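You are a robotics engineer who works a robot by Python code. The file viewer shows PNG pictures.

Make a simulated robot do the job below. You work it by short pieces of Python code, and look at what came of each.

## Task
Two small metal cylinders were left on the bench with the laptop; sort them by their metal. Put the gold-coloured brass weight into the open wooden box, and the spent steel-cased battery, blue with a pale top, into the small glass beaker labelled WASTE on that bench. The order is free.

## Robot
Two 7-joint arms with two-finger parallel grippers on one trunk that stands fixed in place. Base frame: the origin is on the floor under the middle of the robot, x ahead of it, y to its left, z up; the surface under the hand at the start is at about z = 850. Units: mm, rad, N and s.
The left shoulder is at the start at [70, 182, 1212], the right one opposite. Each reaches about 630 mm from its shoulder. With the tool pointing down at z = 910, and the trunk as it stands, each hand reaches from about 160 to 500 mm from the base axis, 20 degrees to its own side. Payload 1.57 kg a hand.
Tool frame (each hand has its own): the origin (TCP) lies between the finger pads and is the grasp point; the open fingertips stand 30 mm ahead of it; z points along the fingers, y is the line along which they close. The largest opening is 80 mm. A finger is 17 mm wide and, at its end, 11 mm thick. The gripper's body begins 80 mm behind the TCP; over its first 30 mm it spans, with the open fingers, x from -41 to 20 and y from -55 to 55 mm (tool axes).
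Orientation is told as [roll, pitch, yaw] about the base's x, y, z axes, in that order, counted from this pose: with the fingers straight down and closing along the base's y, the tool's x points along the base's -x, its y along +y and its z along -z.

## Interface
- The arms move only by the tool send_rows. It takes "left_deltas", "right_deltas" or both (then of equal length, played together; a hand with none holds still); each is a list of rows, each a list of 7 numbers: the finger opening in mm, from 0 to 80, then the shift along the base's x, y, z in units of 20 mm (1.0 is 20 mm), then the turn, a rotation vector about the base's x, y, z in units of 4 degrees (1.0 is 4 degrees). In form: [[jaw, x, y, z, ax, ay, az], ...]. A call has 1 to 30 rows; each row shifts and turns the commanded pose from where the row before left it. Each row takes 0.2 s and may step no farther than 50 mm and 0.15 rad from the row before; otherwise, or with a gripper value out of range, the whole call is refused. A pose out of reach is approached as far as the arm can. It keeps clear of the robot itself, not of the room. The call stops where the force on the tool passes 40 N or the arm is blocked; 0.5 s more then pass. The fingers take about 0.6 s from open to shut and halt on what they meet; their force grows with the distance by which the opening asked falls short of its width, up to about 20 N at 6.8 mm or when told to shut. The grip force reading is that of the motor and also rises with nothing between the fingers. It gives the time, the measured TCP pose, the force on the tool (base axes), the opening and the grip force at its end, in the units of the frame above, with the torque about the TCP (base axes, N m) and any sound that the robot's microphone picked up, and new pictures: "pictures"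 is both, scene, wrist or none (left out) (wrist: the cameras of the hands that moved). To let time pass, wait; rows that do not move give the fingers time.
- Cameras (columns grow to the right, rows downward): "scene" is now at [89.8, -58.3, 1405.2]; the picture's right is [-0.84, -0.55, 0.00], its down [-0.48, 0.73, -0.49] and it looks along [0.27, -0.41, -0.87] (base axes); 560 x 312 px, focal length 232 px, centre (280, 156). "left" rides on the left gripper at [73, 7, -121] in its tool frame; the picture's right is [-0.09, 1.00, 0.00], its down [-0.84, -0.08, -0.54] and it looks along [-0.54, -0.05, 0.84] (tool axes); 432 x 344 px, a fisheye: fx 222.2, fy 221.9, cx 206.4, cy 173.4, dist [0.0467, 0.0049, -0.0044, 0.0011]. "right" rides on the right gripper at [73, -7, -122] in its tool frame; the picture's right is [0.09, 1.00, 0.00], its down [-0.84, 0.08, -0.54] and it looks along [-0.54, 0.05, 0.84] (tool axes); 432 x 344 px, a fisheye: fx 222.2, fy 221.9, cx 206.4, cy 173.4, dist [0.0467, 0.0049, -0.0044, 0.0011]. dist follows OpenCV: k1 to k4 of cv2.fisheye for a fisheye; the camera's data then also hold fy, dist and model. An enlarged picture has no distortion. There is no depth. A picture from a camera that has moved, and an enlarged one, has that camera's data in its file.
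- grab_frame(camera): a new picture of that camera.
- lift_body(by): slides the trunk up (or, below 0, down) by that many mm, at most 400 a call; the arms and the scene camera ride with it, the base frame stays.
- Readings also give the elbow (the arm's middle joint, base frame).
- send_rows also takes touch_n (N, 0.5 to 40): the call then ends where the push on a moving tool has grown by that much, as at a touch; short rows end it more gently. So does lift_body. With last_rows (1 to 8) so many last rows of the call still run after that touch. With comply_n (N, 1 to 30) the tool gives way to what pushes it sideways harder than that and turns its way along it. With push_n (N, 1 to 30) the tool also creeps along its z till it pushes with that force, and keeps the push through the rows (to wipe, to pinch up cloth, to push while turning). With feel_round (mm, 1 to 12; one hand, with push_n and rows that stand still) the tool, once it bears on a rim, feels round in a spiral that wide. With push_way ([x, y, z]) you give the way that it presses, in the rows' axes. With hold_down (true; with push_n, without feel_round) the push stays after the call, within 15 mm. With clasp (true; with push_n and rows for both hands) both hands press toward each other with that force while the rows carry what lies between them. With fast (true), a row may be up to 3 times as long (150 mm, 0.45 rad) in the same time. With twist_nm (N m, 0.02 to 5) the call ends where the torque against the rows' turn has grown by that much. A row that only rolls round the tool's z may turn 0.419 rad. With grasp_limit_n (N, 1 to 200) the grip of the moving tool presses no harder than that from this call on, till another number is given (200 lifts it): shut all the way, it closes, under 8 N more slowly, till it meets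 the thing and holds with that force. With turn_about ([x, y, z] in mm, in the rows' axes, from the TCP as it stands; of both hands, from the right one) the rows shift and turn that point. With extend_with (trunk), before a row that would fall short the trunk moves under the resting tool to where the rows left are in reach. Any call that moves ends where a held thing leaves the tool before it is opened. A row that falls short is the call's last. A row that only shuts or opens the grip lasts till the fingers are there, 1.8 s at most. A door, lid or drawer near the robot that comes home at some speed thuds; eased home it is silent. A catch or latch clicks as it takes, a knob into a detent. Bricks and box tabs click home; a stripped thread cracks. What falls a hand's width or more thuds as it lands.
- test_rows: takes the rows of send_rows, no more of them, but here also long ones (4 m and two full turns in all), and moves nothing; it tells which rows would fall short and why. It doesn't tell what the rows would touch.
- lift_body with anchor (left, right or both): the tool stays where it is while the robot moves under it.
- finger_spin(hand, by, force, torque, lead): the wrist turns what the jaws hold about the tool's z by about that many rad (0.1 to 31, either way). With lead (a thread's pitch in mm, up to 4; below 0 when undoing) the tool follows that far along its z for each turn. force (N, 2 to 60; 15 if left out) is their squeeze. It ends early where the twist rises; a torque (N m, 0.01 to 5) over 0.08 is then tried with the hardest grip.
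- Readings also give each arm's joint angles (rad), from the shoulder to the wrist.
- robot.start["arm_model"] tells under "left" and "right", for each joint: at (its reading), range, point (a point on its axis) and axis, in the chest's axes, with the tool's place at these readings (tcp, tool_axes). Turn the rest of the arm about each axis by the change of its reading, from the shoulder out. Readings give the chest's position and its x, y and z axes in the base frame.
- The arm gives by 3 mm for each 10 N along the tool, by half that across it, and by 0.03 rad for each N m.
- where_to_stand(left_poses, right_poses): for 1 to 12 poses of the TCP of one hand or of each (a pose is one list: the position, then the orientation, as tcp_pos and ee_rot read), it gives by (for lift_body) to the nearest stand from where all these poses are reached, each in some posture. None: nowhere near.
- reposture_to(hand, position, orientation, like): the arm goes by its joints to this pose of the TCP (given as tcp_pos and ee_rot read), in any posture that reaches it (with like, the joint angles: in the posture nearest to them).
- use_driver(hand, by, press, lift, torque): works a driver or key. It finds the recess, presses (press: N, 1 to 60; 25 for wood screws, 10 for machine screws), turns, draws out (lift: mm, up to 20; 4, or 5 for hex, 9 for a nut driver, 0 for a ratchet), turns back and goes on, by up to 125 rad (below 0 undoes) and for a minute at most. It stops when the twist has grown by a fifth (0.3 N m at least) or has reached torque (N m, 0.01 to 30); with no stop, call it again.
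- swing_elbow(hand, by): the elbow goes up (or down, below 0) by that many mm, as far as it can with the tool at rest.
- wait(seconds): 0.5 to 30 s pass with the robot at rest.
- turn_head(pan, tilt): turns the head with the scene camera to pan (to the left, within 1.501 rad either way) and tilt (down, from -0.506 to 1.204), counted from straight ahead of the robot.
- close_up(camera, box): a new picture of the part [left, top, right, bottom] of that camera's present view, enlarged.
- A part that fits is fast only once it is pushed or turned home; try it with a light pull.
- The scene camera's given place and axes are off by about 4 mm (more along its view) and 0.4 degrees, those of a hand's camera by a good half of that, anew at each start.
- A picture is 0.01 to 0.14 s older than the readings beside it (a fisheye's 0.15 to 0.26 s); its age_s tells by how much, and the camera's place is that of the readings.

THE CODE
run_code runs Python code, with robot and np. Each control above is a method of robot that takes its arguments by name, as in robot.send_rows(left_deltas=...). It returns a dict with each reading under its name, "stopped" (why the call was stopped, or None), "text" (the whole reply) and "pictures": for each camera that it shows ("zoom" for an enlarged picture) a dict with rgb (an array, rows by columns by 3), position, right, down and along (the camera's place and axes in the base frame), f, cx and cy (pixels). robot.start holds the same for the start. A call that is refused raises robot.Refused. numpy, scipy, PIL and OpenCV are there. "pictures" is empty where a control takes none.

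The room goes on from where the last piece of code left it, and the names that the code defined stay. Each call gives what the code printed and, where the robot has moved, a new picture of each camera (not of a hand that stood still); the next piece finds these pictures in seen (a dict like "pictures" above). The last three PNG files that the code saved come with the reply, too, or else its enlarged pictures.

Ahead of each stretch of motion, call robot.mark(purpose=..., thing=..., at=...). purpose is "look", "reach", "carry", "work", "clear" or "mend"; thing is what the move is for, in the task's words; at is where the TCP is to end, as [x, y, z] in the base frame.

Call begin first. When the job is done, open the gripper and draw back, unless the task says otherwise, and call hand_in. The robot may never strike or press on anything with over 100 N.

Request:
begin()

```text
The code runs in /workdir/runs/start0.
time: 0.0
left_tcp_pos: [329.2, -19.5, 1255.2]
left_ee_rot: [0.0, 0.0, 0.003]
left_contact_force: [0.0, 0.3, 1.1]
left_moment: [-0.02, 0.01, 0.01]
left_width: 80.0
left_grasp_force: 0.1
left_joint angles: [2.407, -0.192, -1.728, 0.66, -0.787, 2.009, -2.175]
left_elbow: [214.3, 117.6, 1364.2]
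right_tcp_pos: [263.5, -372.5, 1231.9]
right_ee_rot: [-0.002, -0.001, 0.002]
right_contact_force: [0.5, 0.9, -0.2]
right_moment: [0.0, -0.01, -0.03]
right_width: 80.0
right_grasp_force: 0.1
right_joint angles: [2.288, -0.077, 1.342, 1.377, 0.878, 1.916, 1.628]
right_elbow: [231.4, -188.1, 1359.5]
trunk travel left (down, up): [-850.0, 90.0]
chest position: [2.9, -2.3, 1211.6]
chest axes: [[1.0, 0.0002, -0.0023], [-0.0002, 1.0, 0.0016], [0.0023, -0.0016, 1.0]]
head pan, tilt: [-0.993, 1.051]
at 0 s; pictures: scene, right, left
```

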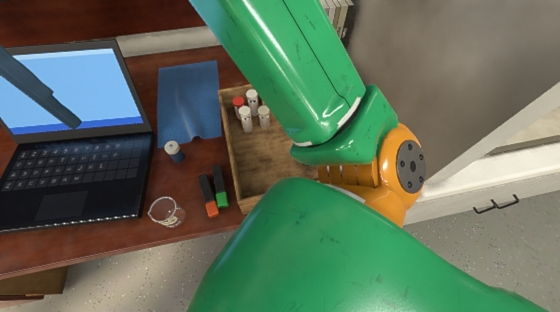

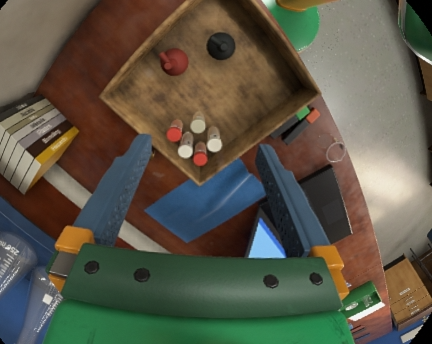

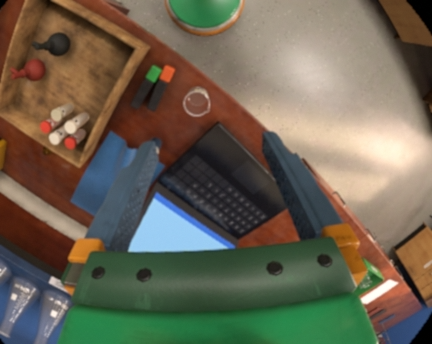

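```python
from PIL import Image
print(robot.start.keys())
for k,v in robot.start['pictures'].items():
    print(k,{a:(b if a!='rgb' else b.shape) for a,b in v.items()})
z1=robot.close_up(camera='scene',box=[130,120,250,240])
z2=robot.close_up(camera='right',box=[120,110,220,200])
z3=robot.close_up(camera='left',box=[10,100,110,190])
print(z1['text'])
print(robot.start['arm_model'])
```

```text
dict_keys(['stopped', 'text', 'time', 'left_tcp_pos', 'left_ee_rot', 'left_contact_force', 'left_moment', 'left_width', 'left_grasp_force', 'left_joint angles', 'left_elbow', 'right_tcp_pos', 'right_ee_rot', 'right_contact_force', 'right_moment', 'right_width', 'right_grasp_force', 'right_joint angles', 'right_elbow', 'trunk travel left (down, up)', 'chest position', 'chest axes', 'head pan, tilt', 'pictures', 'arm_model'])
scene {'position': array([  89.8,  -58.3, 1405.2]), 'right': array([-0.8378, -0.546 ,  0.0011]), 'down': array([-0.4752,  0.7281, -0.494 ]), 'along': array([ 0.269 , -0.4144, -0.8695]), 'f': 231.6, 'cx': 280.0, 'cy': 156.0, 'age_s': 0.034, 'rgb': (312, 560, 3)}
right {'position': array([ 190.6, -379.5, 1352.5]), 'right': array([-0.0932,  0.9957, -0.0027]), 'down': array([0.837 , 0.0798, 0.5414]), 'along': array([ 0.5392,  0.0483, -0.8408]), 'f': 222.2, 'cx': 206.4, 'cy': 173.4, 'fy': 221.9, 'dist': array([ 0.0467,  0.0049, -0.0044,  0.0011]), 'model': 'fisheye', 'age_s': 0.177, 'rgb': (344, 432, 3)}
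left {'position': array([ 256.9,  -11.5, 1377. ]), 'right': array([ 9.030e-02,  9.959e-01, -6.000e-04]), 'down': array([ 0.837 , -0.0756,  0.542 ]), 'along': array([ 0.5398, -0.0494, -0.8404]), 'f': 222.2, 'cx': 206.4, 'cy': 173.4, 'fy': 221.9, 'dist': array([ 0.0467,  0.0049, -0.0044,  0.0011]), 'model': 'fisheye', 'age_s': 0.195, 'rgb': (344, 432, 3)}
2.60 times; it has an f, cx and cy of its own
{'left': {'at': [2.40751, -0.19129, -1.7277, 0.65904, -0.78697, 2.00818, -2.17416], 'range': [[-1.15192, 2.96706], [-0.40143, 2.56563], [-2.56563, 2.56563], [0.03491, 2.51327], [-2.86234, 2.86234], [-2.00713, 2.00713], [-3.00197, 3.00197]], 'point': [[67.2, 131.7, -0.2], [67.2, 183.9, -0.3], [110.2, 171.5, 47.5], [210.3, 120.9, 153.8], [252.5, 87.6, 195.8], [322.8, -14.4, 254.7], [323.1, -14.6, 199.7]], 'axis': [[0.0, -1.0, 0.0016], [-0.744, 0.001, 0.6682], [-0.656, 0.1889, -0.7307], [0.7547, 0.1524, -0.6381], [-0.513, 0.7434, -0.4292], [0.8225, 0.5688, 0.0022], [-0.0053, 0.0038, 1.0]], 'slides': [False, False, False, False, False, False, False], 'tcp': [324.0, -15.2, 44.7], 'tool_axes': [[-1.0, -0.0017, -0.0053], [-0.0017, 1.0, -0.0039], [0.0053, -0.0038, -1.0]]}, 'right': {'at': [2.28882, -0.07679, 1.34233, 1.37706, 0.87877, 1.91585, 1.62787], 'range': [[-1.15192, 2.96706], [-0.40143, 2.56563], [-2.56563, 2.56563], [0.03491, 2.51327], [-2.86234, 2.86234], [-2.00713, 2.00713], [-3.00197, 3.00197]], 'point': [[67.2, -127.9, 0.2], [67.2, -180.1, 0.2], [116.3, -175.0, 43.3], [228.8, -184.9, 148.8], [249.0, -239.5, 184.5], [256.3, -368.1, 231.5], [256.5, -368.3, 176.5]], 'axis': [[0.0, -1.0, 0.0016], [0.6596, -0.0012, -0.7516], [0.7494, 0.0777, 0.6576], [0.6556, -0.2269, -0.7202], [0.0527, -0.9377, 0.3434], [0.9983, 0.0577, 0.0045], [0.0048, -0.0052, -1.0]], 'slides': [False, False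, False, False, False, False, False], 'tcp': [257.3, -369.1, 21.5], 'tool_axes': [[-1.0, -0.0007, -0.0048], [-0.0007, 1.0, -0.0052], [0.0048, -0.0052, -1.0]]}}
at 0 s; pictures: 002_zoom.png, 003_zoom.png, 004_zoom.png
```

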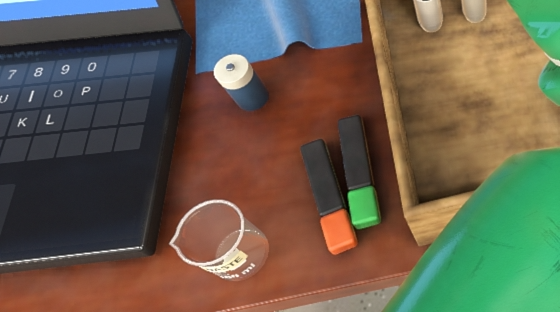

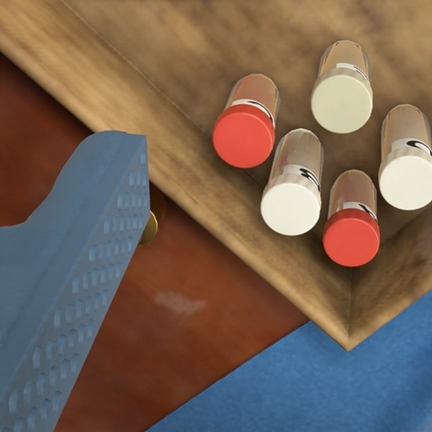

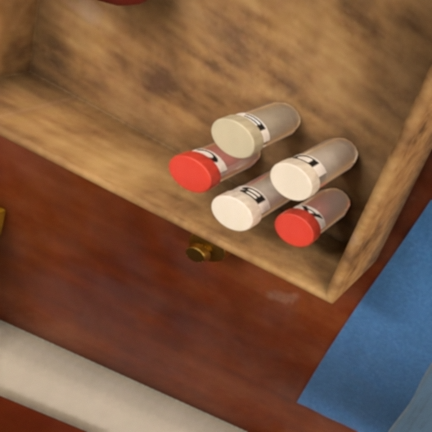

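```python
import cv2
def cam(z):
    return z['pictures']['zoom'] if 'pictures' in z else z
def ray(c,u,v):
    c=cam(c)
    if c.get('model')=='fisheye':
        K=np.array([[c['f'],0,c['cx']],[0,c['fy'],c['cy']],[0,0,1.]])
        p=cv2.fisheye.undistortPoints(np.array([[[u,v]]],float),K,np.array(c['dist']))[0,0]
        x,y=p
    else:
        x=(u-c['cx'])/c['f'];y=(v-c['cy'])/c.get('fy',c['f'])
    d=np.array(c['along'])+x*np.array(c['right'])+y*np.array(c['down'])
    return np.array(c['position'],float),d/np.linalg.norm(d)
def onz(c,u,v,z):
    o,d=ray(c,u,v);return o+d*(z-o[2])/d[2]
def tri(*obs):
    A=np.zeros((3,3));b=np.zeros(3);R=[]
    for c,u,v in obs:
        o,d=ray(c,u,v);M=np.eye(3)-np.outer(d,d);A+=M;b+=M@o;R.append((o,M))
    p=np.linalg.solve(A,b)
    return p.round(1),[round(float(np.linalg.norm(M@(p-o))),1) for o,M in R]
def proj(c,P):
    c=cam(c);d=np.array(P,float)-c['position']
    x,y,z=d@c['right'],d@c['down'],d@c['along']
    if c.get('model')=='fisheye':
        K=np.array([[c['f'],0,c['cx']],[0,c['fy'],c['cy']],[0,0,1.]])
        return cv2.fisheye.distortPoints(np.array([[[x/z,y/z]]]),K,np.array(c['dist']))[0,0]
    return np.array([c['cx']+c['f']*x/z,c['cy']+c.get('fy',c['f'])*y/z])
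def save(c,name,s=2):
    im=Image.fromarray(cam(c)['rgb']);im=im.resize((im.width*s,im.height*s),Image.LANCZOS);im.save(name)
for z in (z1,z2,z3):
    print({a:(b if a!='rgb' else b.shape) for a,b in cam(z).items()})
S0=robot.start['pictures']
zl=robot.close_up(camera='left',box=[0,0,220,220])
zr=robot.close_up(camera='right',box=[90,0,360,250])
zs=robot.close_up(camera='scene',box=[130,40,330,240])
save(zl,'a.png');save(zr,'b.png');save(zs,'c.png')
```

```text
{'position': array([  89.8,  -58.3, 1405.2]), 'right': array([-0.8378, -0.546 ,  0.0011]), 'down': array([-0.4752,  0.7281, -0.494 ]), 'along': array([ 0.269 , -0.4144, -0.8695]), 'f': 602.1, 'cx': 514.0, 'cy': 93.6, 'age_s': 0.034, 'rgb': (312, 560, 3)}
{'position': array([ 190.6, -379.5, 1352.5]), 'right': array([-0.0932,  0.9957, -0.0027]), 'down': array([0.837 , 0.0798, 0.5414]), 'along': array([ 0.5392,  0.0483, -0.8408]), 'f': 900.5, 'cx': 375.5, 'cy': 297.2, 'age_s': 0.177, 'rgb': (432, 432, 3)}
{'position': array([ 256.9,  -11.5, 1377. ]), 'right': array([ 9.030e-02,  9.959e-01, -6.000e-04]), 'down': array([ 0.837 , -0.0756,  0.542 ]), 'along': array([ 0.5398, -0.0494, -0.8404]), 'f': 584.3, 'cx': 700.3, 'cy': 318.6, 'age_s': 0.195, 'rgb': (432, 432, 3)}
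at 0 s; pictures: a.png, b.png, c.png
```

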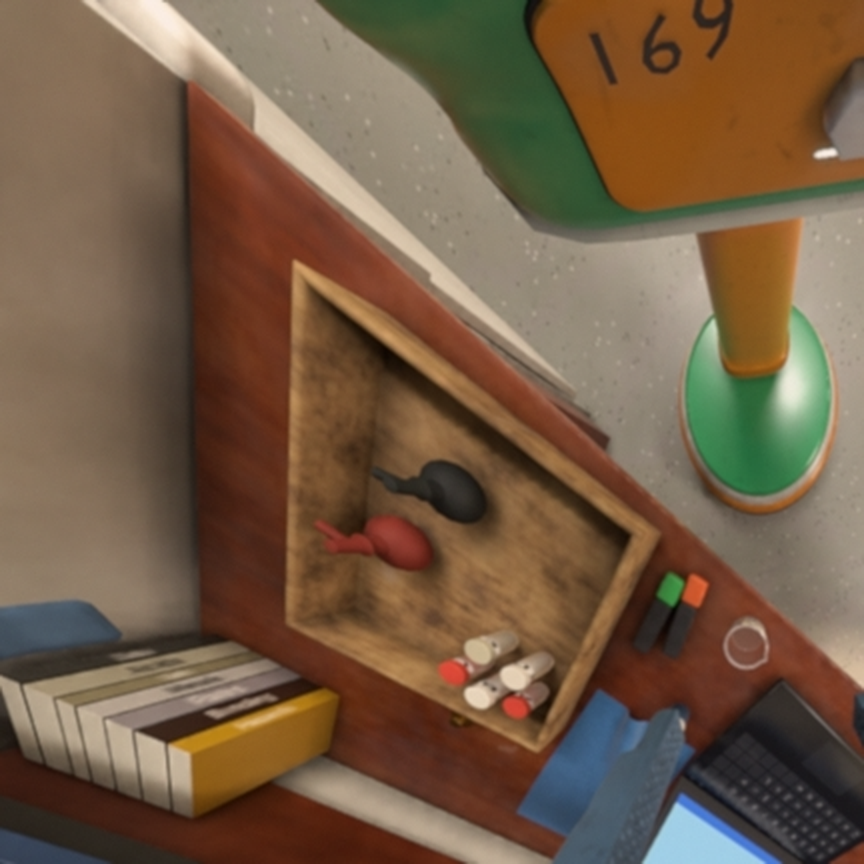

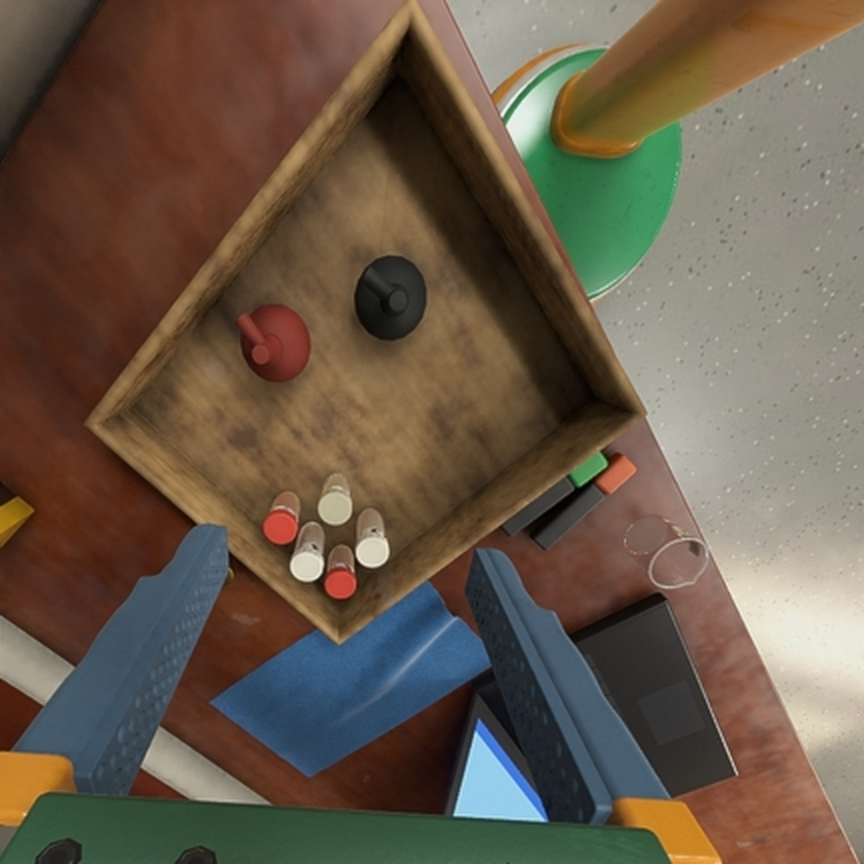

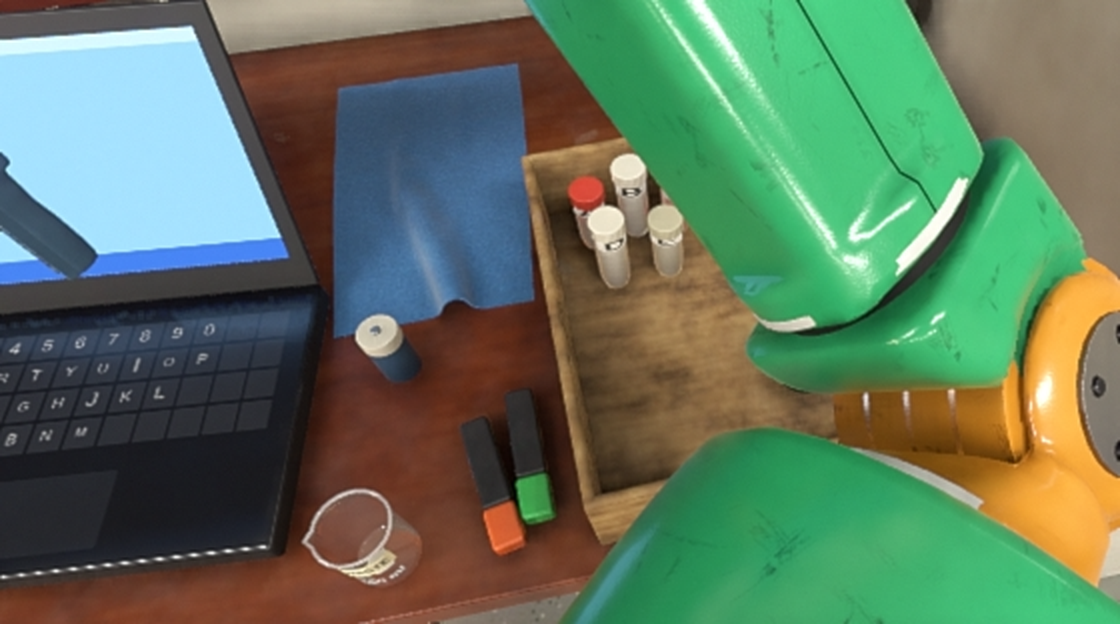

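```python
def h(c,u,v): return (c,u/2,v/2)
print('A',tri(h(zl,538,752),h(zr,338,642),h(zs,524,157)))
print('B',tri(h(zl,660,533),h(zr,647,414),h(zs,603,546)))
print('C',tri(h(zl,287,625),h(zr,85,425)))
print('D',tri(h(zl,294,261),h(zr,413,-5)))
print('beaker rim',tri(h(zl,746,646),h(zr,678,563),h(zs,351,531)))
print('cloth corner',tri(h(zl,519,812),h(zr,211,704),h(zs,518,65)))
print('laptop corner',tri(h(zl,783,680),h(zr,665,594),h(zs,281,553)))
print('vial red',tri(h(zl,515,706),h(zr,340,584),h(zs,586,190)))
print('vial white',tri(h(zl,514,677),h(zr,372,553),h(zs,606,220)))
zb1=robot.close_up(camera='scene',box=[140,185,200,235])
zb2=robot.close_up(camera='scene',box=[145,128,205,178])
zw=robot.close_up(camera='left',box=[25,130,70,175])
save(zb1,'a.png');save(zb2,'b.png');save(zw,'c.png')
```

```text
A (array([ 499.3, -368.3,  926.6]), [1.3, 1.0, 1.8])
B (array([ 244. , -127.4,  899.5]), [3.2, 9.7, 12.7])
C (array([ 299. , -588.6,  929.6]), [0.6, 0.6])
D (array([  46.8, -360.4,  930.7]), [0.9, 0.9])
beaker rim (array([379.6, -43. , 912.7]), [2.3, 1.9, 0.7])
cloth corner (array([ 674.8, -530.8,  844.6]), [2.0, 2.4, 2.3])
laptop corner (array([446.2,   2.2, 855.9]), [1.8, 0.8, 2.0])
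vial red (array([ 429. , -370.8,  923.7]), [2.6, 1.1, 1.6])
vial white (array([ 386. , -344.6,  936.1]), [3.3, 1.9, 1.7])
at 0 s; pictures: a.png, b.png, c.png
```

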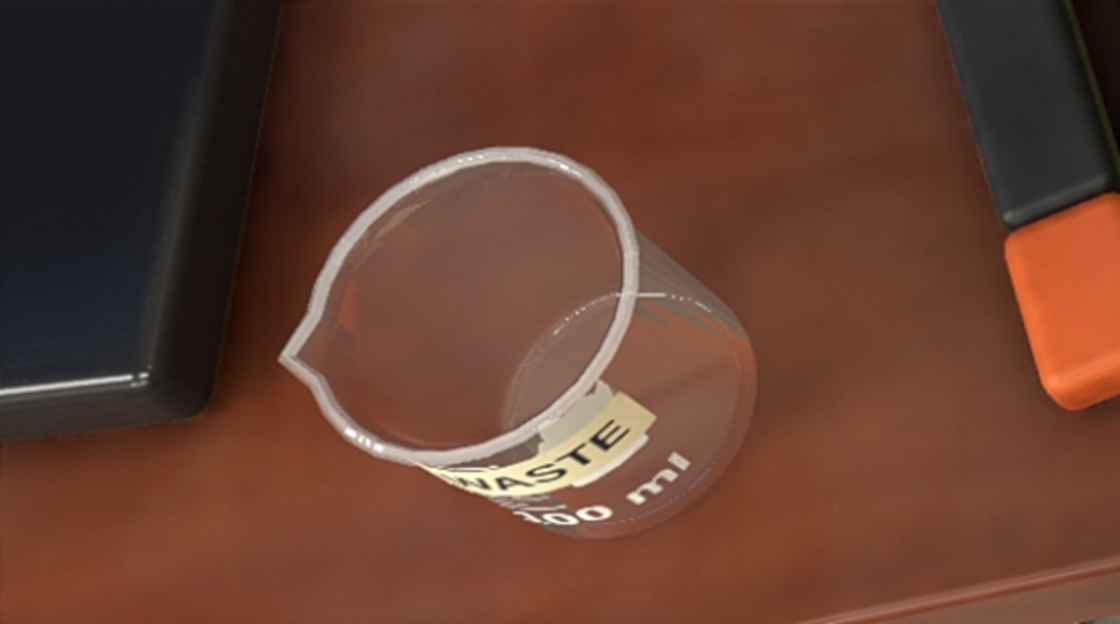

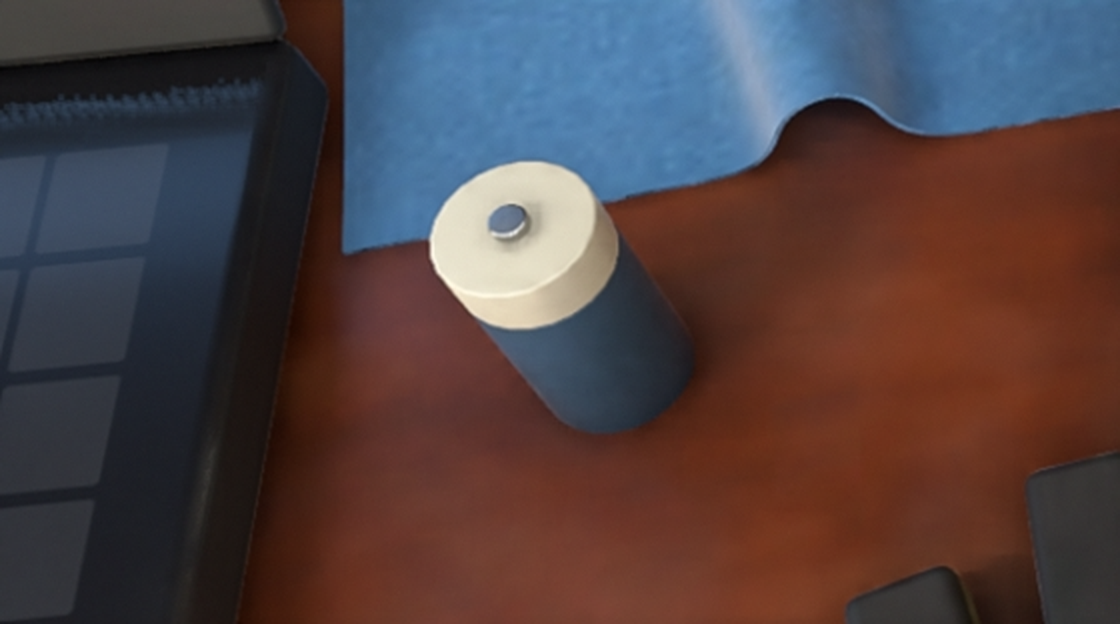

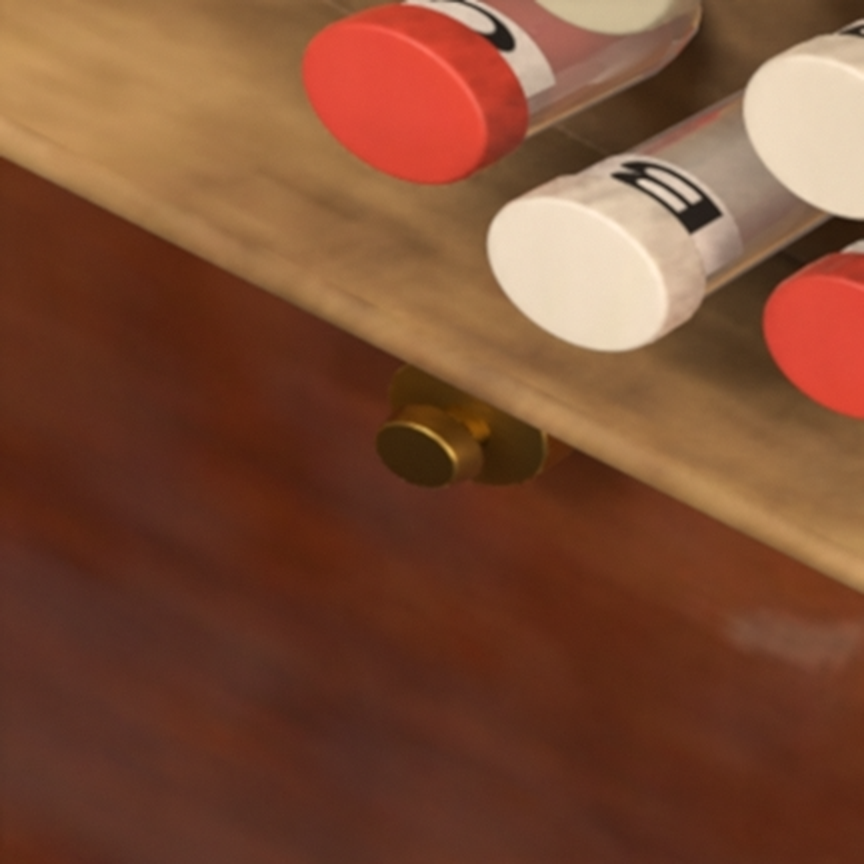

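```python
for z in (870,880,890,900,910):
    p=onz(zw,417/2,453/2,z);print(p.round(1),proj(z2,p).round(1))
def circ(c,pts,z):
    P=np.array([onz(c,u/2,v/2,z)[:2] for u,v in pts])
    A=np.c_[2*P,np.ones(len(P))];s=np.linalg.lstsq(A,(P**2).sum(1),rcond=None)[0]
    r=np.sqrt(s[2]+s[0]**2+s[1]**2)
    return s[:2].round(1),round(2*r,1),(np.linalg.norm(P-s[:2],axis=1)-r).round(1)
for z in (890,895,900,905,910):
    print('bat top',z,circ(zb2,[(430,244),(452,193),(528,161),(580,177),(597,212),(567,269),(490,297),(447,283)],z))
for z in (840,845,850):
    print('bat bot',z,circ(zb2,[(560,415),(602,433),(655,417),(686,384),(696,352)],z))
for z in (905,912,920):
    print('rim',z,circ(zb1,[(505,154),(590,183),(632,260),(600,360),(520,434),(425,457),(355,432),(335,262),(410,187)],z))
for z in (840,845,850):
    print('bk bot',z,circ(zb1,[(600,540),(690,503),(745,430),(757,375),(745,335)],z))
zw2=robot.close_up(camera='right',box=[130,135,175,180])
save(zw2,'a.png')
```

```text
[ 465.1 -519.9  870. ] [105.4 226.9]
[ 461.  -509.9  880. ] [117.6 230.3]
[ 456.9 -499.8  890. ] [130.3 233.7]
[ 452.8 -489.8  900. ] [143.6 237.3]
[ 448.7 -479.8  910. ] [157.3 241.1]
bat top 890 (array([ 503.8, -172.7]), np.float64(34.0), array([-0.1,  0.2, -0.2, -0. ,  0.2, -0.1, -0.1,  0.1]))
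bat top 895 (array([ 499.8, -171.6]), np.float64(33.7), array([-0.1,  0.2, -0.2, -0. ,  0.2, -0.1, -0.1,  0.1]))
bat top 900 (array([ 495.8, -170.5]), np.float64(33.4), array([-0.1,  0.2, -0.2, -0. ,  0.2, -0.1, -0.1,  0.1]))
bat top 905 (array([ 491.8, -169.4]), np.float64(33.0), array([-0.1,  0.2, -0.2, -0. ,  0.2, -0.1, -0.1,  0.1]))
bat top 910 (array([ 487.8, -168.3]), np.float64(32.7), array([-0.1,  0.2, -0.2, -0. ,  0.2, -0.1, -0.1,  0.1]))
bat bot 840 (array([ 496.6, -170.8]), np.float64(32.8), array([-0.1,  0.3, -0.1, -0.3,  0.2]))
bat bot 845 (array([ 493. , -169.8]), np.float64(32.5), array([-0.1,  0.3, -0.1, -0.3,  0.2]))
bat bot 850 (array([ 489.4, -168.8]), np.float64(32.2), array([-0.1,  0.3, -0.1, -0.3,  0.2]))
rim 905 (array([386.3, -43.7]), np.float64(54.0), array([ 0.2, -0.2,  0.4, -0.2, -0.1,  0.1,  0. ,  0.2, -0.3]))
rim 912 (array([382.2, -43.9]), np.float64(53.3), array([ 0.2, -0.2,  0.4, -0.2, -0.1,  0.1,  0. ,  0.2, -0.3]))
rim 920 (array([377.4, -44.1]), np.float64(52.4), array([ 0.2, -0.2,  0.4, -0.2, -0.1,  0.1,  0. ,  0.2, -0.3]))
bk bot 840 (array([385. , -43.2]), np.float64(51.3), array([ 0.1, -0.1, -0.1,  0.3, -0.2]))
bk bot 845 (array([382.4, -43.4]), np.float64(50.9), array([ 0.1, -0.1, -0.1,  0.3, -0.2]))
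bk bot 850 (array([379.8, -43.5]), np.float64(50.4), array([ 0.1, -0.1, -0.1,  0.3, -0.2]))
at 0 s; pictures: a.png
```

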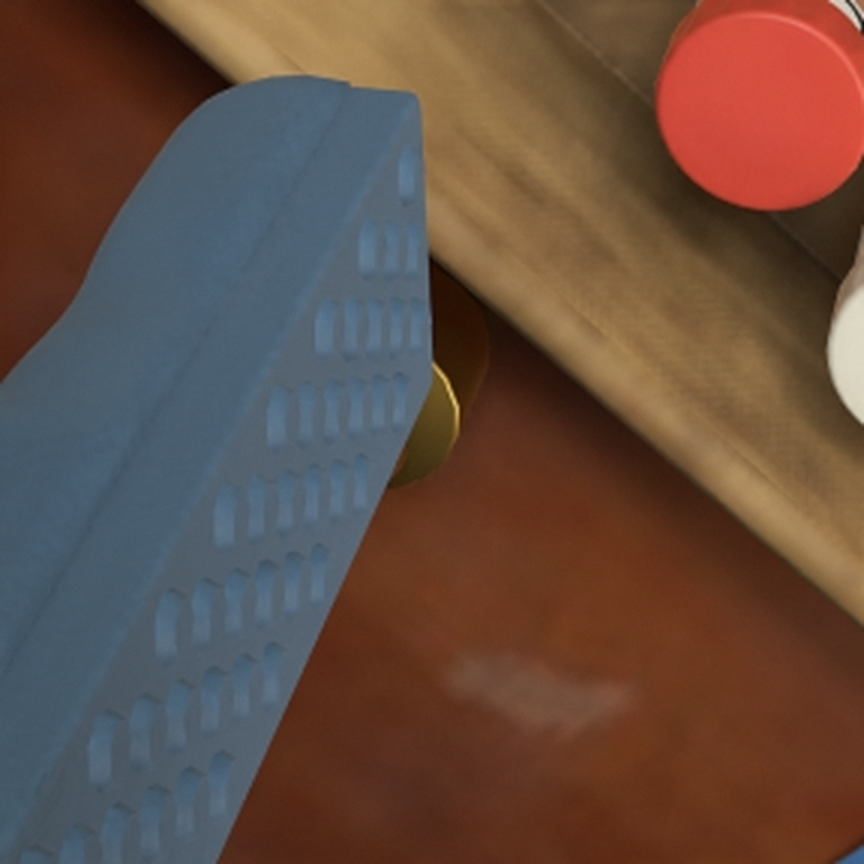

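```python
for z in (875,880,885,890,895):
    print(z,circ(zw,[(389,392),(395,373),(500,484),(535,474),(546,440),(470,481)],z),circ(zw2,[(433,363),(452,390),(459,420),(448,457),(420,481),(392,488)],z))
for z in (840,845,850):print(z,circ(zw2,[(465,287),(484,320),(489,350),(483,380)],z))
print(circ(zw,[(377,440),(390,421),(420,423),(447,446),(453,472),(432,487),(397,474)],900))
A=np.array([499.3,-368.3]);C=np.array([299,-588.6]);D=np.array([46.8,-360.4])
e=(A-C)/np.linalg.norm(A-C);n=np.array([e[1],-e[0]]);print(e,n,np.degrees(np.arctan2(e[1],e[0])),np.linalg.norm(A-C),np.linalg.norm(D-C))
print((np.array([452,-489])-A)@n,(np.array([452,-489])-A)@e)
print('B',onz(zl,330,533/2,928),onz(zr,647/2,207,928),onz(zs,584/2,499/2,928))
print('book',onz(zl,334/2,752/2,845),tri(h(zl,338,695),h(zr,33,510)))
print('laptop screen top', onz(S0['scene'],116,38,1070), 'hinge',onz(zs,325/2,290/2,860))
zr2=robot.close_up(camera='right',box=[0,70,220,290])
zl2=robot.close_up(camera='left',box=[0,130,214,344])
zs2=robot.close_up(camera='scene',box=[0,0,380,212])
save(zr2,'a.png');save(zl2,'b.png');save(zs2,'c.png')
```

```text
875 (array([ 456.7, -499.5]), np.float64(31.1), array([-0. , -0. , -0.3,  0. ,  0.1,  0.2])) (array([ 458.5, -502.2]), np.float64(29.9), array([ 0. ,  0. , -0. , -0. ,  0.1, -0. ]))
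880 (array([ 454.7, -494.6]), np.float64(30.8), array([-0. , -0. , -0.3,  0. ,  0.1,  0.2])) (array([ 455.7, -500.9]), np.float64(29.6), array([ 0. ,  0. , -0. , -0. ,  0.1, -0. ]))
885 (array([ 452.8, -489.8]), np.float64(30.5), array([-0. , -0. , -0.3,  0. ,  0.1,  0.2])) (array([ 452.9, -499.6]), np.float64(29.3), array([ 0. ,  0. , -0. , -0. ,  0.1, -0. ]))
890 (array([ 450.8, -484.9]), np.float64(30.2), array([-0. , -0. , -0.3,  0. ,  0.1,  0.2])) (array([ 450.1, -498.3]), np.float64(28.9), array([ 0. ,  0. , -0. , -0. ,  0.1, -0. ]))
895 (array([ 448.8, -480.1]), np.float64(29.9), array([-0. , -0. , -0.3,  0. ,  0.1,  0.2])) (array([ 447.3, -497. ]), np.float64(28.6), array([ 0. ,  0. , -0. , -0. ,  0.1, -0. ]))
840 (array([ 463.1, -508. ]), np.float64(37.5), array([-0.,  0., -0.,  0.]))
845 (array([ 460.4, -506.8]), np.float64(37.2), array([-0.,  0., -0.,  0.]))
850 (array([ 457.8, -505.5]), np.float64(36.8), array([-0.,  0., -0.,  0.]))
(array([ 452.8, -490.1]), np.float64(15.3), array([-0.4, -0. ,  0.4, -0.1, -0.4,  0.3,  0.2]))
[0.67272294 0.73989448] [ 0.73989448 -0.67272294] 47.72242767514622 297.74515949046094 340.1177443180523
46.200650326410106 -121.12505896558638
B [ 247.57054506 -119.34938873  928.        ] [ 249.09067532 -138.70741872  928.        ] [ 254.23098925 -145.78736931  928.        ]
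book [ 511.26116017 -787.55582345  845.        ] (array([ 413.1, -701.2,  846.9]), [1.2, 1.2])
laptop screen top [ 688.23936772 -274.3663609  1070.        ] hinge [ 601.00172526 -185.49309999  860.        ]
at 0 s; pictures: a.png, b.png, c.png
```

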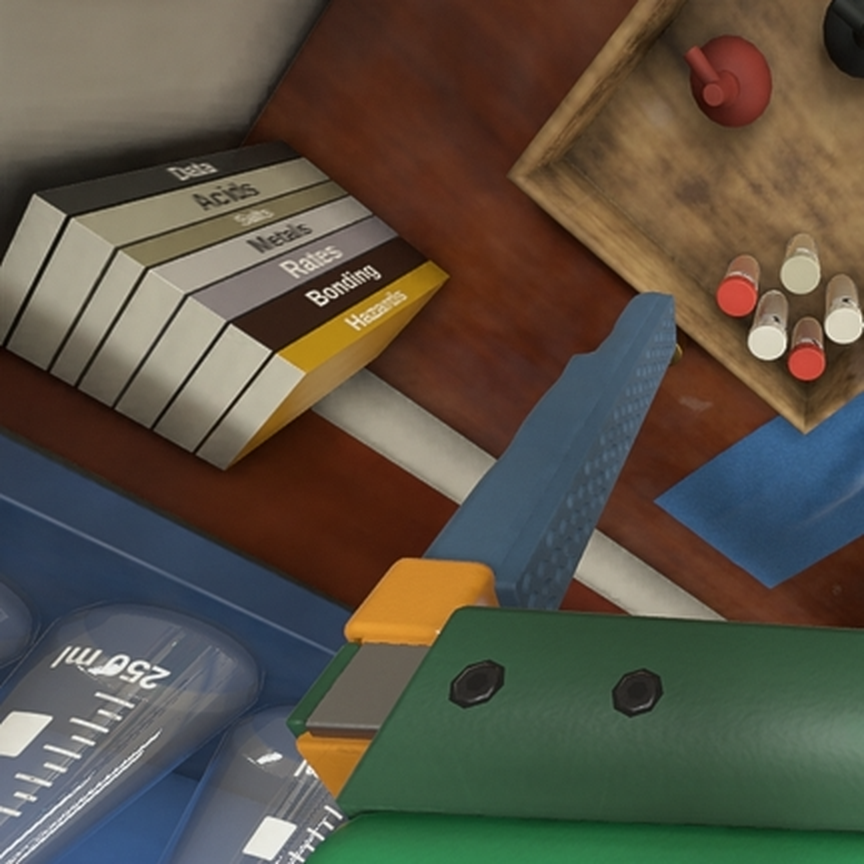

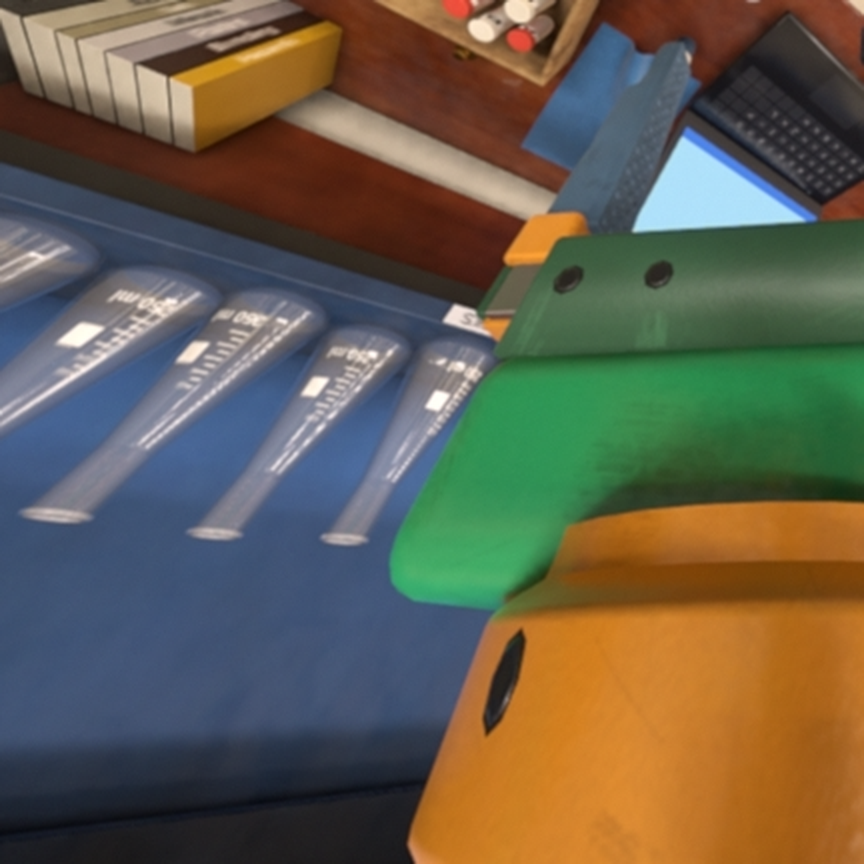

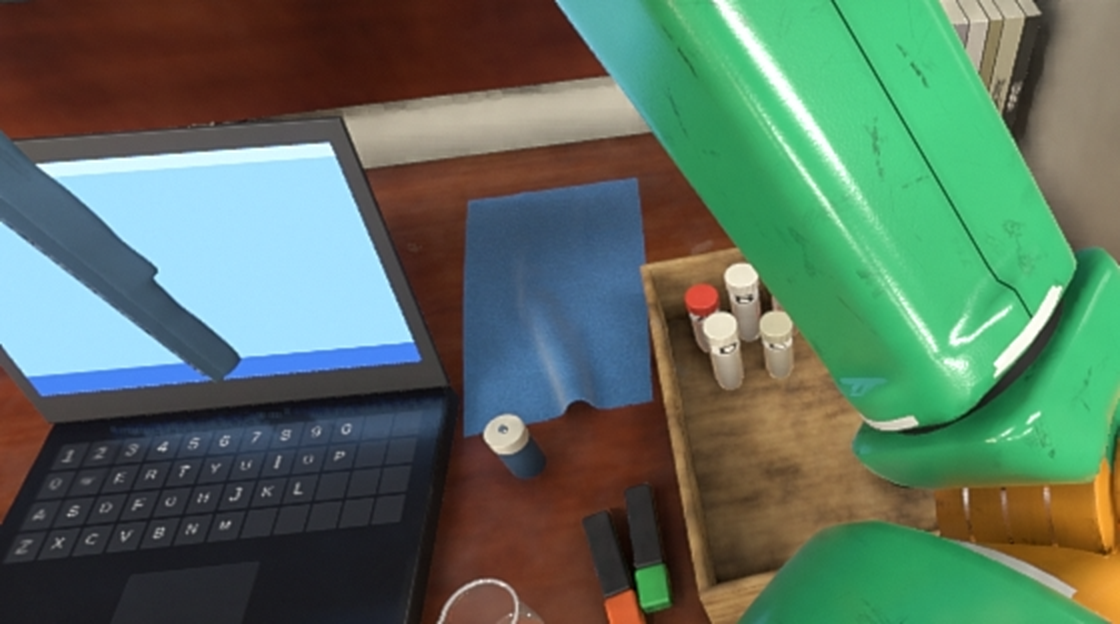

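```python
from scipy.spatial.transform import Rotation as Rot
def plane(c,p,q):
    o,d1=ray(c,p[0]/2,p[1]/2);_,d2=ray(c,q[0]/2,q[1]/2);m=np.cross(d1,d2);m/=np.linalg.norm(m);return m,m@o
def line(p1,p2):
    d=np.cross(p1[0],p2[0]);d/=np.linalg.norm(d)
    P=np.linalg.solve(np.array([p1[0],p2[0],[e[0],e[1],0]]),[p1[1],p2[1],np.array([457,-501])@e])
    return P.round(0),d.round(2),round((P[:2]-[457,-501])@n)
print('shelf',line(plane(zr2,(0,432),(350,625)),plane(zl2,(0,165),(440,303))))
print('shelf2',line(plane(zr2,(0,425),(350,620)),plane(zl2,(0,128),(485,292))))
print('bench back',line(plane(zr2,(365,368),(497,458)),plane(zl2,(328,89),(555,192))))
print('black top',tri(h(zl,390,484),h(zr,394,303)),'spout',tri(h(zl,375,470),h(zr,368,272)),'body',tri(h(zl,455,491),h(zr,391,297)))
print('red top',tri(h(zl,333,545),h(zr,260,355)),'spout',tri(h(zl,318,524),h(zr,243,319)),'body',tri(h(zl,400,542),h(zr,276,342)))
for nm,a,b in [('C',(194,170),(243,138)),('B',(235,211),(290,208)),('A',(296,227),(351,241)),('D',(294,178),(407,183)),('E',(235,136),(341,103))]:
    p,r=tri((z3,*a),(z2,*b));print(nm,p,r,'n',round((p[:2]-[457,-501])@n),'e',round((p[:2]-[457,-501])@e))
R0=np.diag([-1.,1,-1])
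def ori(yaw,tilt,roll=0):
    return Rot.from_euler('z',yaw,degrees=True)*Rot.from_euler('y',-tilt,degrees=True)*Rot.from_euler('z',roll,degrees=True)
def pose(G,R,ahead=22):
    return list(np.array(G)-ahead*(R.as_matrix()@R0)[:,2])+list(R.as_euler('xyz'))
for t in (20,22,24,26,28,30):
    print(t,robot.where_to_stand(right_poses=[pose([457,-501,868],ori(-42,t))])['text'])
```

```text
shelf (array([ 543., -579., 1146.]), array([-0.85, -0.52,  0.08]), 116)
shelf2 (array([ 692., -715., 1034.]), array([-0.88, -0.46,  0.12]), 318)
bench back (array([ 657., -683.,  837.]), array([-0.67, -0.74, -0.03]), 271)
black top (array([ 190.5, -352.6,  960. ]), [2.6, 2.6]) spout (array([ 175.8, -371.7,  945.3]), [1.4, 1.4]) body (array([ 188.4, -350.4,  878.8]), [1.4, 1.4])
red top (array([ 230.4, -441.9,  959.6]), [2.0, 2.0]) spout (array([ 210.9, -455.6,  947.7]), [1.5, 1.5]) body (array([ 228.7, -441.5,  880.5]), [1.2, 1.2])
C [ 375.6 -430.9  919.3] [2.3, 2.3] n -107 e -3
B [ 407.1 -404.5  932.4] [1.8, 1.8] n -102 e 38
A [ 429.8 -371.1  920.8] [2.1, 2.1] n -108 e 78
D [ 386.4 -345.2  931.5] [2.9, 2.9] n -157 e 68
E [ 351.9 -382.3  921. ] [1.8, 1.8] n -158 e 17
20 by: None
22 by: None
24 by: None
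26 by: None
28 by: -100.0
30 by: -100.0
at 0 s; pictures: scene
```

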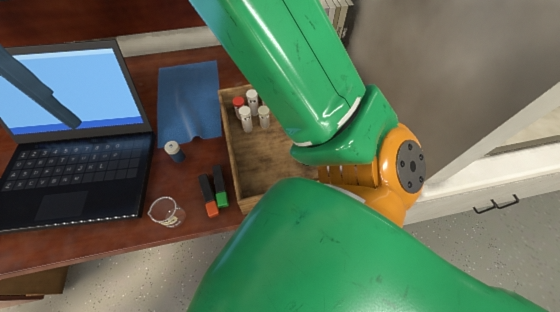

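```python
AM=robot.start['arm_model']
def fk(q,hand='right',chest=(2.9,-2.3,1111.6)):
    m=AM[hand];T=np.eye(4);pts=[]
    for i in range(7):
        p=np.array(m['point'][i]);a=np.array(m['axis'][i]);a/=np.linalg.norm(a)
        pts.append((T@np.r_[p,1])[:3]+chest)
        R=Rot.from_rotvec(a*(q[i]-m['at'][i])).as_matrix();Ti=np.eye(4);Ti[:3,:3]=R;Ti[:3,3]=p-R@p;T=T@Ti
    return (T@np.r_[m['tcp'],1])[:3]+chest,T[:3,:3]@np.array(m['tool_axes']).T,np.array(pts)
q=np.array(AM['right']['at'])
for j4 in (0.035,0.3,0.5,0.7,1,2,2.3,2.513):
    q[3]=j4;P=fk(q)[2];print(j4,np.linalg.norm(P[5]-P[1]).round())
# shelf edge assuming level and parallel to bench
def nz(c,u,v):
    o,d=ray(c,u/2,v/2);return np.array([(o[:2]-[457,-501])@n,o[2]]),np.array([d[:2]@n,d[2]])
for a,b in [((0,432),(0,165)),((350,625),(440,303)),((0,425),(0,128)),((350,620),(485,292))]:
    o1,d1=nz(zr2,*a);o2,d2=nz(zl2,*b);s=np.linalg.solve(np.c_[d1,-d2],o2-o1);print((o1+s[0]*d1).round())
pw=pose([457,-501,880],ori(-42,28))
for yaw in (-42,-55,-70,-90,-20,0):
    print(yaw,robot.where_to_stand(right_poses=[pw,pose([304,-328,890],ori(yaw,28)),pose([304,-328,1000],ori(yaw,28))])['text'])
for t in (4,8,10,12):
    print(t,robot.where_to_stand(right_poses=[pw,pose([492,-170,898],ori(0,t)),pose([492,-170,980],ori(0,t)),pose([381,-43,990],ori(0,t)),pose([381,-43,920],ori(0,t))])['text'])
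```

```text
0.035 421.0
0.3 422.0
0.5 418.0
0.7 410.0
1 390.0
2 265.0
2.3 213.0
2.513 173.0
[  47. 1170.]
[  65. 1169.]
[ 222. 1068.]
[ 247. 1070.]
-42 by: -200.0
-55 by: -100.0
-70 by: -100.0
-90 by: -100.0
-20 by: -200.0
0 by: -100.0
4 by: None
8 by: None
10 by: None
12 by: None
at 0 s; pictures: scene
```

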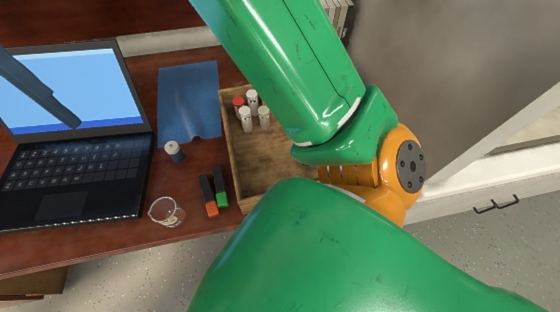

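```python
for t in (8,12,16,20):
    for yaw in (0,):
        print(t,yaw,[robot.where_to_stand(right_poses=[pw,pose(G,ori(yaw,t))])['text'] for G in ([492,-170,898],[492,-170,980],[381,-43,990],[381,-43,920])])
for t in (36,40,44,48):
    print('left',t,[robot.where_to_stand(left_poses=[pose(G,ori(-40,t))])['text'] for G in ([492,-170,898],[492,-170,980],[381,-43,990],[381,-43,920])])
```

```text
8 0 ['by: -100.0', 'by: None', 'by: None', 'by: None']
12 0 ['by: -100.0', 'by: -100.0', 'by: None', 'by: None']
16 0 ['by: -100.0', 'by: -100.0', 'by: None', 'by: None']
20 0 ['by: -100.0', 'by: -100.0', 'by: None', 'by: None']
left 36 ['by: None', 'by: None', 'by: 0.0', 'by: 0.0']
left 40 ['by: None', 'by: None', 'by: 0.0', 'by: 0.0']
left 44 ['by: -100.0', 'by: -100.0', 'by: 0.0', 'by: 0.0']
left 48 ['by: -100.0', 'by: -100.0', 'by: 0.0', 'by: 0.0']
at 0 s; pictures: scene
```

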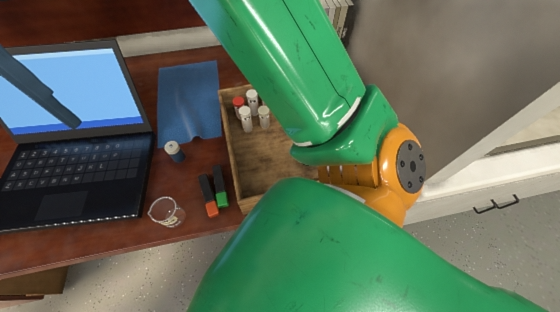

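```python
Lp=[300,200,1155,0,0,0]
for yaw in (0,15,25):
    Ps=[pw]+[pose(G,ori(y,10)) for G,y in (([492,-170,898],0),([480,-160,960],0),([381,-43,990],yaw),([381,-43,920],yaw))]
    print(yaw,robot.where_to_stand(right_poses=Ps,left_poses=[Lp]*len(Ps))['text'])
```

```text
0 by: None
15 by: None
25 by: None
at 0 s; pictures: scene
```

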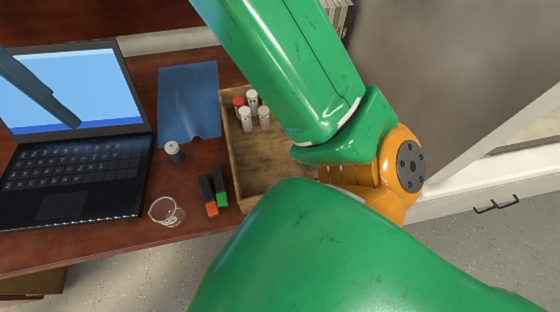

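```python
def P_(p): return np.array(p[:3],float),Rot.from_euler('xyz',p[3:6])
def longrows(ps,jaw=60):
    rows=[]
    for a,b in zip(ps[:-1],ps[1:]):
        (pa,Ra),(pb,Rb)=P_(a),P_(b)
        rows.append([jaw]+list((pb-pa)/20)+list(np.degrees((Rb*Ra.inv()).as_rotvec())/4))
    return rows
st=robot.start
up=lambda p,d=100:[p[0],p[1],p[2]+d]+list(p[3:])
r0=list(st['right_tcp_pos'])+list(st['right_ee_rot']);l0=list(st['left_tcp_pos'])+list(st['left_ee_rot'])
Rs=[r0]+[up(p) for p in [pose([450,-495,970],ori(-42,28)),pose([457,-501,868],ori(-42,28)),pose([450,-495,990],ori(-42,28)),pose([304,-328,990],ori(-70,28)),pose([304,-328,880],ori(-70,28)),pose([304,-328,990],ori(-70,28)),pose([480,-170,970],ori(0,10)),pose([492,-170,898],ori(0,10)),pose([470,-150,990],ori(0,10)),pose([381,-43,990],ori(15,10)),pose([381,-43,920],ori(15,10))]]
Ls=[l0]*7+[up([329,160,1155,0,0,0])]*5
print(robot.test_rows(right_deltas=longrows(Rs),left_deltas=longrows(Ls,80))['text'])
```

```text
right hand would fall short: row 4, 5, 6, 7, 8, 9, 10, 11 (row 4: the arm would meet the robot's body; short by 22.0 mm and 0.052 rad; no clear posture reaches the last pose from here; it does with the tool turned by [-0.07, 0.244, 0.0] rad about the base axes; with extend_with the robot looks for a place from which the rows are in reach)
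at 0 s; pictures: scene
```

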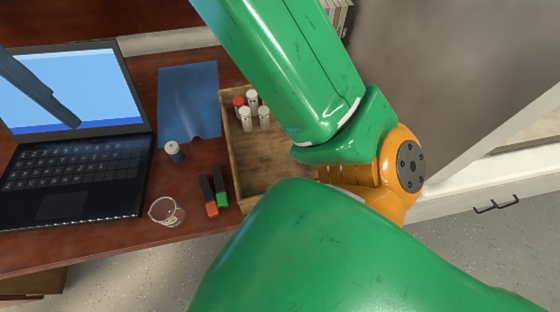

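```python
head=[pose([450,-495,970],ori(-42,28)),pose([457,-501,868],ori(-42,28)),pose([450,-495,990],ori(-42,28))]
def T(ps,ls=None,d=100):
    Rs=[r0]+[up(p,d) for p in ps]
    if ls is None: return robot.test_rows(right_deltas=longrows(Rs))['text']
    return robot.test_rows(right_deltas=longrows(Rs),left_deltas=longrows([l0]+ls,80))['text']
def ne(a,b): return np.array([457,-501])+a*n+b*e
for (a,b) in ((-230,25),(-130,-85),(-130,-110)):
  xy=list(ne(a,b))
  for yaw in (-90,-42,-20,0,20):
    print(a,b,np.round(xy),yaw,T(head+[pose(xy+[990],ori(yaw,28)),pose(xy+[880],ori(yaw,28))])[:170])
for t in (0,5,10):
  for yaw in (0,20,40):
    ps=[pose([400,-250,1000],ori(0,10)),pose([480,-170,970],ori(0,10)),pose([492,-170,898],ori(0,10)),pose([470,-150,990],ori(0,10)),pose([381,-43,990],ori(yaw,t)),pose([381,-43,920],ori(yaw,t))]
    print(t,yaw,T(ps,[up([329,160,1155,0,0,0])]*6)[:200])
```

```text
-230 25 [ 304. -328.] -90 right hand would fall short: row 4, 5 (row 4: joint 2, 7 at its end (1 is at the shoulder); short by 69.0 mm and 0.279 rad; another posture of the arm reaches the last po
-230 25 [ 304. -328.] -42 right hand would fall short: row 5 (row 5: joint 3, 4 at its end (1 is at the shoulder); short by 60.0 mm and 0.0 rad; the last pose is in reach with the trunk moved by 5
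-230 25 [ 304. -328.] -20 right hand would fall short: row 5 (row 5: joint 4 at its end (1 is at the shoulder); short by 49.0 mm and 0.0 rad; the last pose is in reach with the trunk moved by 50.0
-230 25 [ 304. -328.] 0 every row is in reach
-230 25 [ 304. -328.] 20 every row is in reach
-130 -85 [ 304. -476.] -90 right hand would fall short: row 4, 5 (row 4: joint 7 at its end (1 is at the shoulder); short by 21.0 mm and 0.14 rad; another posture of the arm reaches the last pose; 
-130 -85 [ 304. -476.] -42 every row is in reach
-130 -85 [ 304. -476.] -20 every row is in reach
-130 -85 [ 304. -476.] 0 every row is in reach
-130 -85 [ 304. -476.] 20 every row is in reach
-130 -110 [ 287. -495.] -90 every row is in reach
-130 -110 [ 287. -495.] -42 every row is in reach
-130 -110 [ 287. -495.] -20 every row is in reach
-130 -110 [ 287. -495.] 0 every row is in reach
-130 -110 [ 287. -495.] 20 every row is in reach
0 0 right hand would fall short: row 2, 3, 4, 5, 6 (row 2: the arm would meet the robot's body; short by 82.0 mm and 0.0 rad; the last pose is in reach with the trunk moved by 50.0 mm; with extend_with th
0 20 right hand would fall short: row 2, 3, 4, 5, 6 (row 2: the arm would meet the robot's body; short by 82.0 mm and 0.0 rad; the last pose is in reach with the trunk moved by 50.0 mm; with extend_with th
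0 40 right hand would fall short: row 2, 3, 4, 5, 6 (row 2: the arm would meet the robot's body; short by 82.0 mm and 0.0 rad; the last pose is in reach with the trunk moved by 50.0 mm; with extend_with th
5 0 right hand would fall short: row 2, 3, 4, 5, 6 (row 2: the arm would meet the robot's body; short by 82.0 mm and 0.0 rad; the last pose is in reach with the trunk moved by 50.0 mm; with extend_with th
5 20 right hand would fall short: row 2, 3, 4, 5, 6 (row 2: the arm would meet the robot's body; short by 82.0 mm and 0.0 rad; the last pose is in reach with the trunk moved by 50.0 mm; with extend_with th
5 40 right hand would fall short: row 2, 3, 4, 5, 6 (row 2: the arm would meet the robot's body; short by 82.0 mm and 0.0 rad; the last pose is in reach with the trunk moved by 50.0 mm; with extend_with th
10 0 right hand would fall short: row 2, 3, 4, 5, 6 (row 2: the arm would meet the robot's body; short by 82.0 mm and 0.0 rad; the last pose is in reach with the trunk moved by 50.0 mm; with extend_with th
10 20 right hand would fall short: row 2, 3, 4, 5, 6 (row 2: the arm would meet the robot's body; short by 82.0 mm and 0.0 rad; no clear posture reaches the last pose from here; it does with the tool turned
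10 40 right hand would fall short: row 2, 3, 4, 5, 6 (row 2: the arm would meet the robot's body; short by 82.0 mm and 0.0 rad; no clear posture reaches the last pose from here; it does with the tool turned
at 0 s; pictures: scene
```

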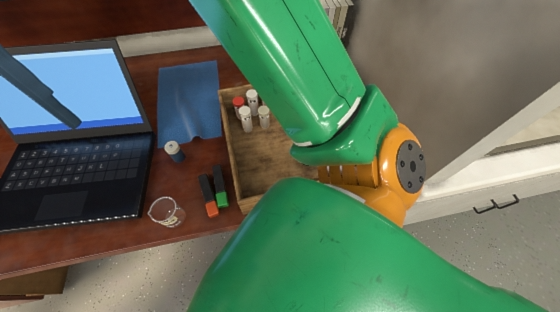

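```python
for yaw in (0,-20):
    Ps=[pose(G,ori(y,10)) for G,y in (([492,170,898],0),([480,160,960],0),([381,43,990],yaw),([381,43,920],yaw))]
    print(yaw,robot.where_to_stand(left_poses=Ps)['text'])
for L in ([329,160,1155,0,0,0],[329,160,1155,0,0,-0.7],[300,180,1100,0,0,-0.7],[300,200,1155,0,0,-0.7]):
    print(L,robot.test_rows(left_deltas=longrows([l0,up(L)],80))['text'])
for xy,yaw in (([304,-328],0),([304,-328],10),([310,-490],-42),([310,-490],-60)):
    ps=head+[pose(xy+[990],ori(yaw,28)),pose(xy+[880],ori(yaw,28)),pose(xy+[990],ori(yaw,20)),pose([480,-170,970],ori(0,10)),pose([492,-170,898],ori(0,10))]
    print(xy,yaw,T(ps))
```

```text
0 by: 0.0
-20 by: 0.0
[329, 160, 1155, 0, 0, 0] every row is in reach
[329, 160, 1155, 0, 0, -0.7] left hand would fall short: row 1 (row 1: joint 6, 7 at its end (1 is at the shoulder); short by 6.0 mm and 0.017 rad; another posture of the arm reaches the last pose; with extend_with the robot looks for a place from which the rows are in reach)
[300, 180, 1100, 0, 0, -0.7] every row is in reach
[300, 200, 1155, 0, 0, -0.7] left hand would fall short: row 1 (row 1: the arm would meet the robot's body; short by 20.0 mm and 0.07 rad; another posture of the arm reaches the last pose; with extend_with the robot looks for a place from which the rows are in reach)
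[304, -328] 0 right hand would fall short: row 7, 8 (row 7: the arm would meet the robot's body; short by 154.0 mm and 0.105 rad; another posture of the arm reaches the last pose; with extend_with the robot looks for a place from which the rows are in reach)
[304, -328] 10 right hand would fall short: row 7, 8 (row 7: the arm would meet the robot's body; short by 145.0 mm and 0.157 rad; another posture of the arm reaches the last pose; with extend_with the robot looks for a place from which the rows are in reach)
[310, -490] -42 right hand would fall short: row 7, 8 (row 7: the arm would meet the robot's body; short by 31.0 mm and 0.07 rad; another posture of the arm reaches the last pose; with extend_with the robot looks for a place from which the rows are in reach)
[310, -490] -60 right hand would fall short: row 7, 8 (row 7: the arm would meet the robot's body; short by 44.0 mm and 0.122 rad; another posture of the arm reaches the last pose; with extend_with the robot looks for a place from which the rows are in reach)
at 0 s; pictures: scene
```

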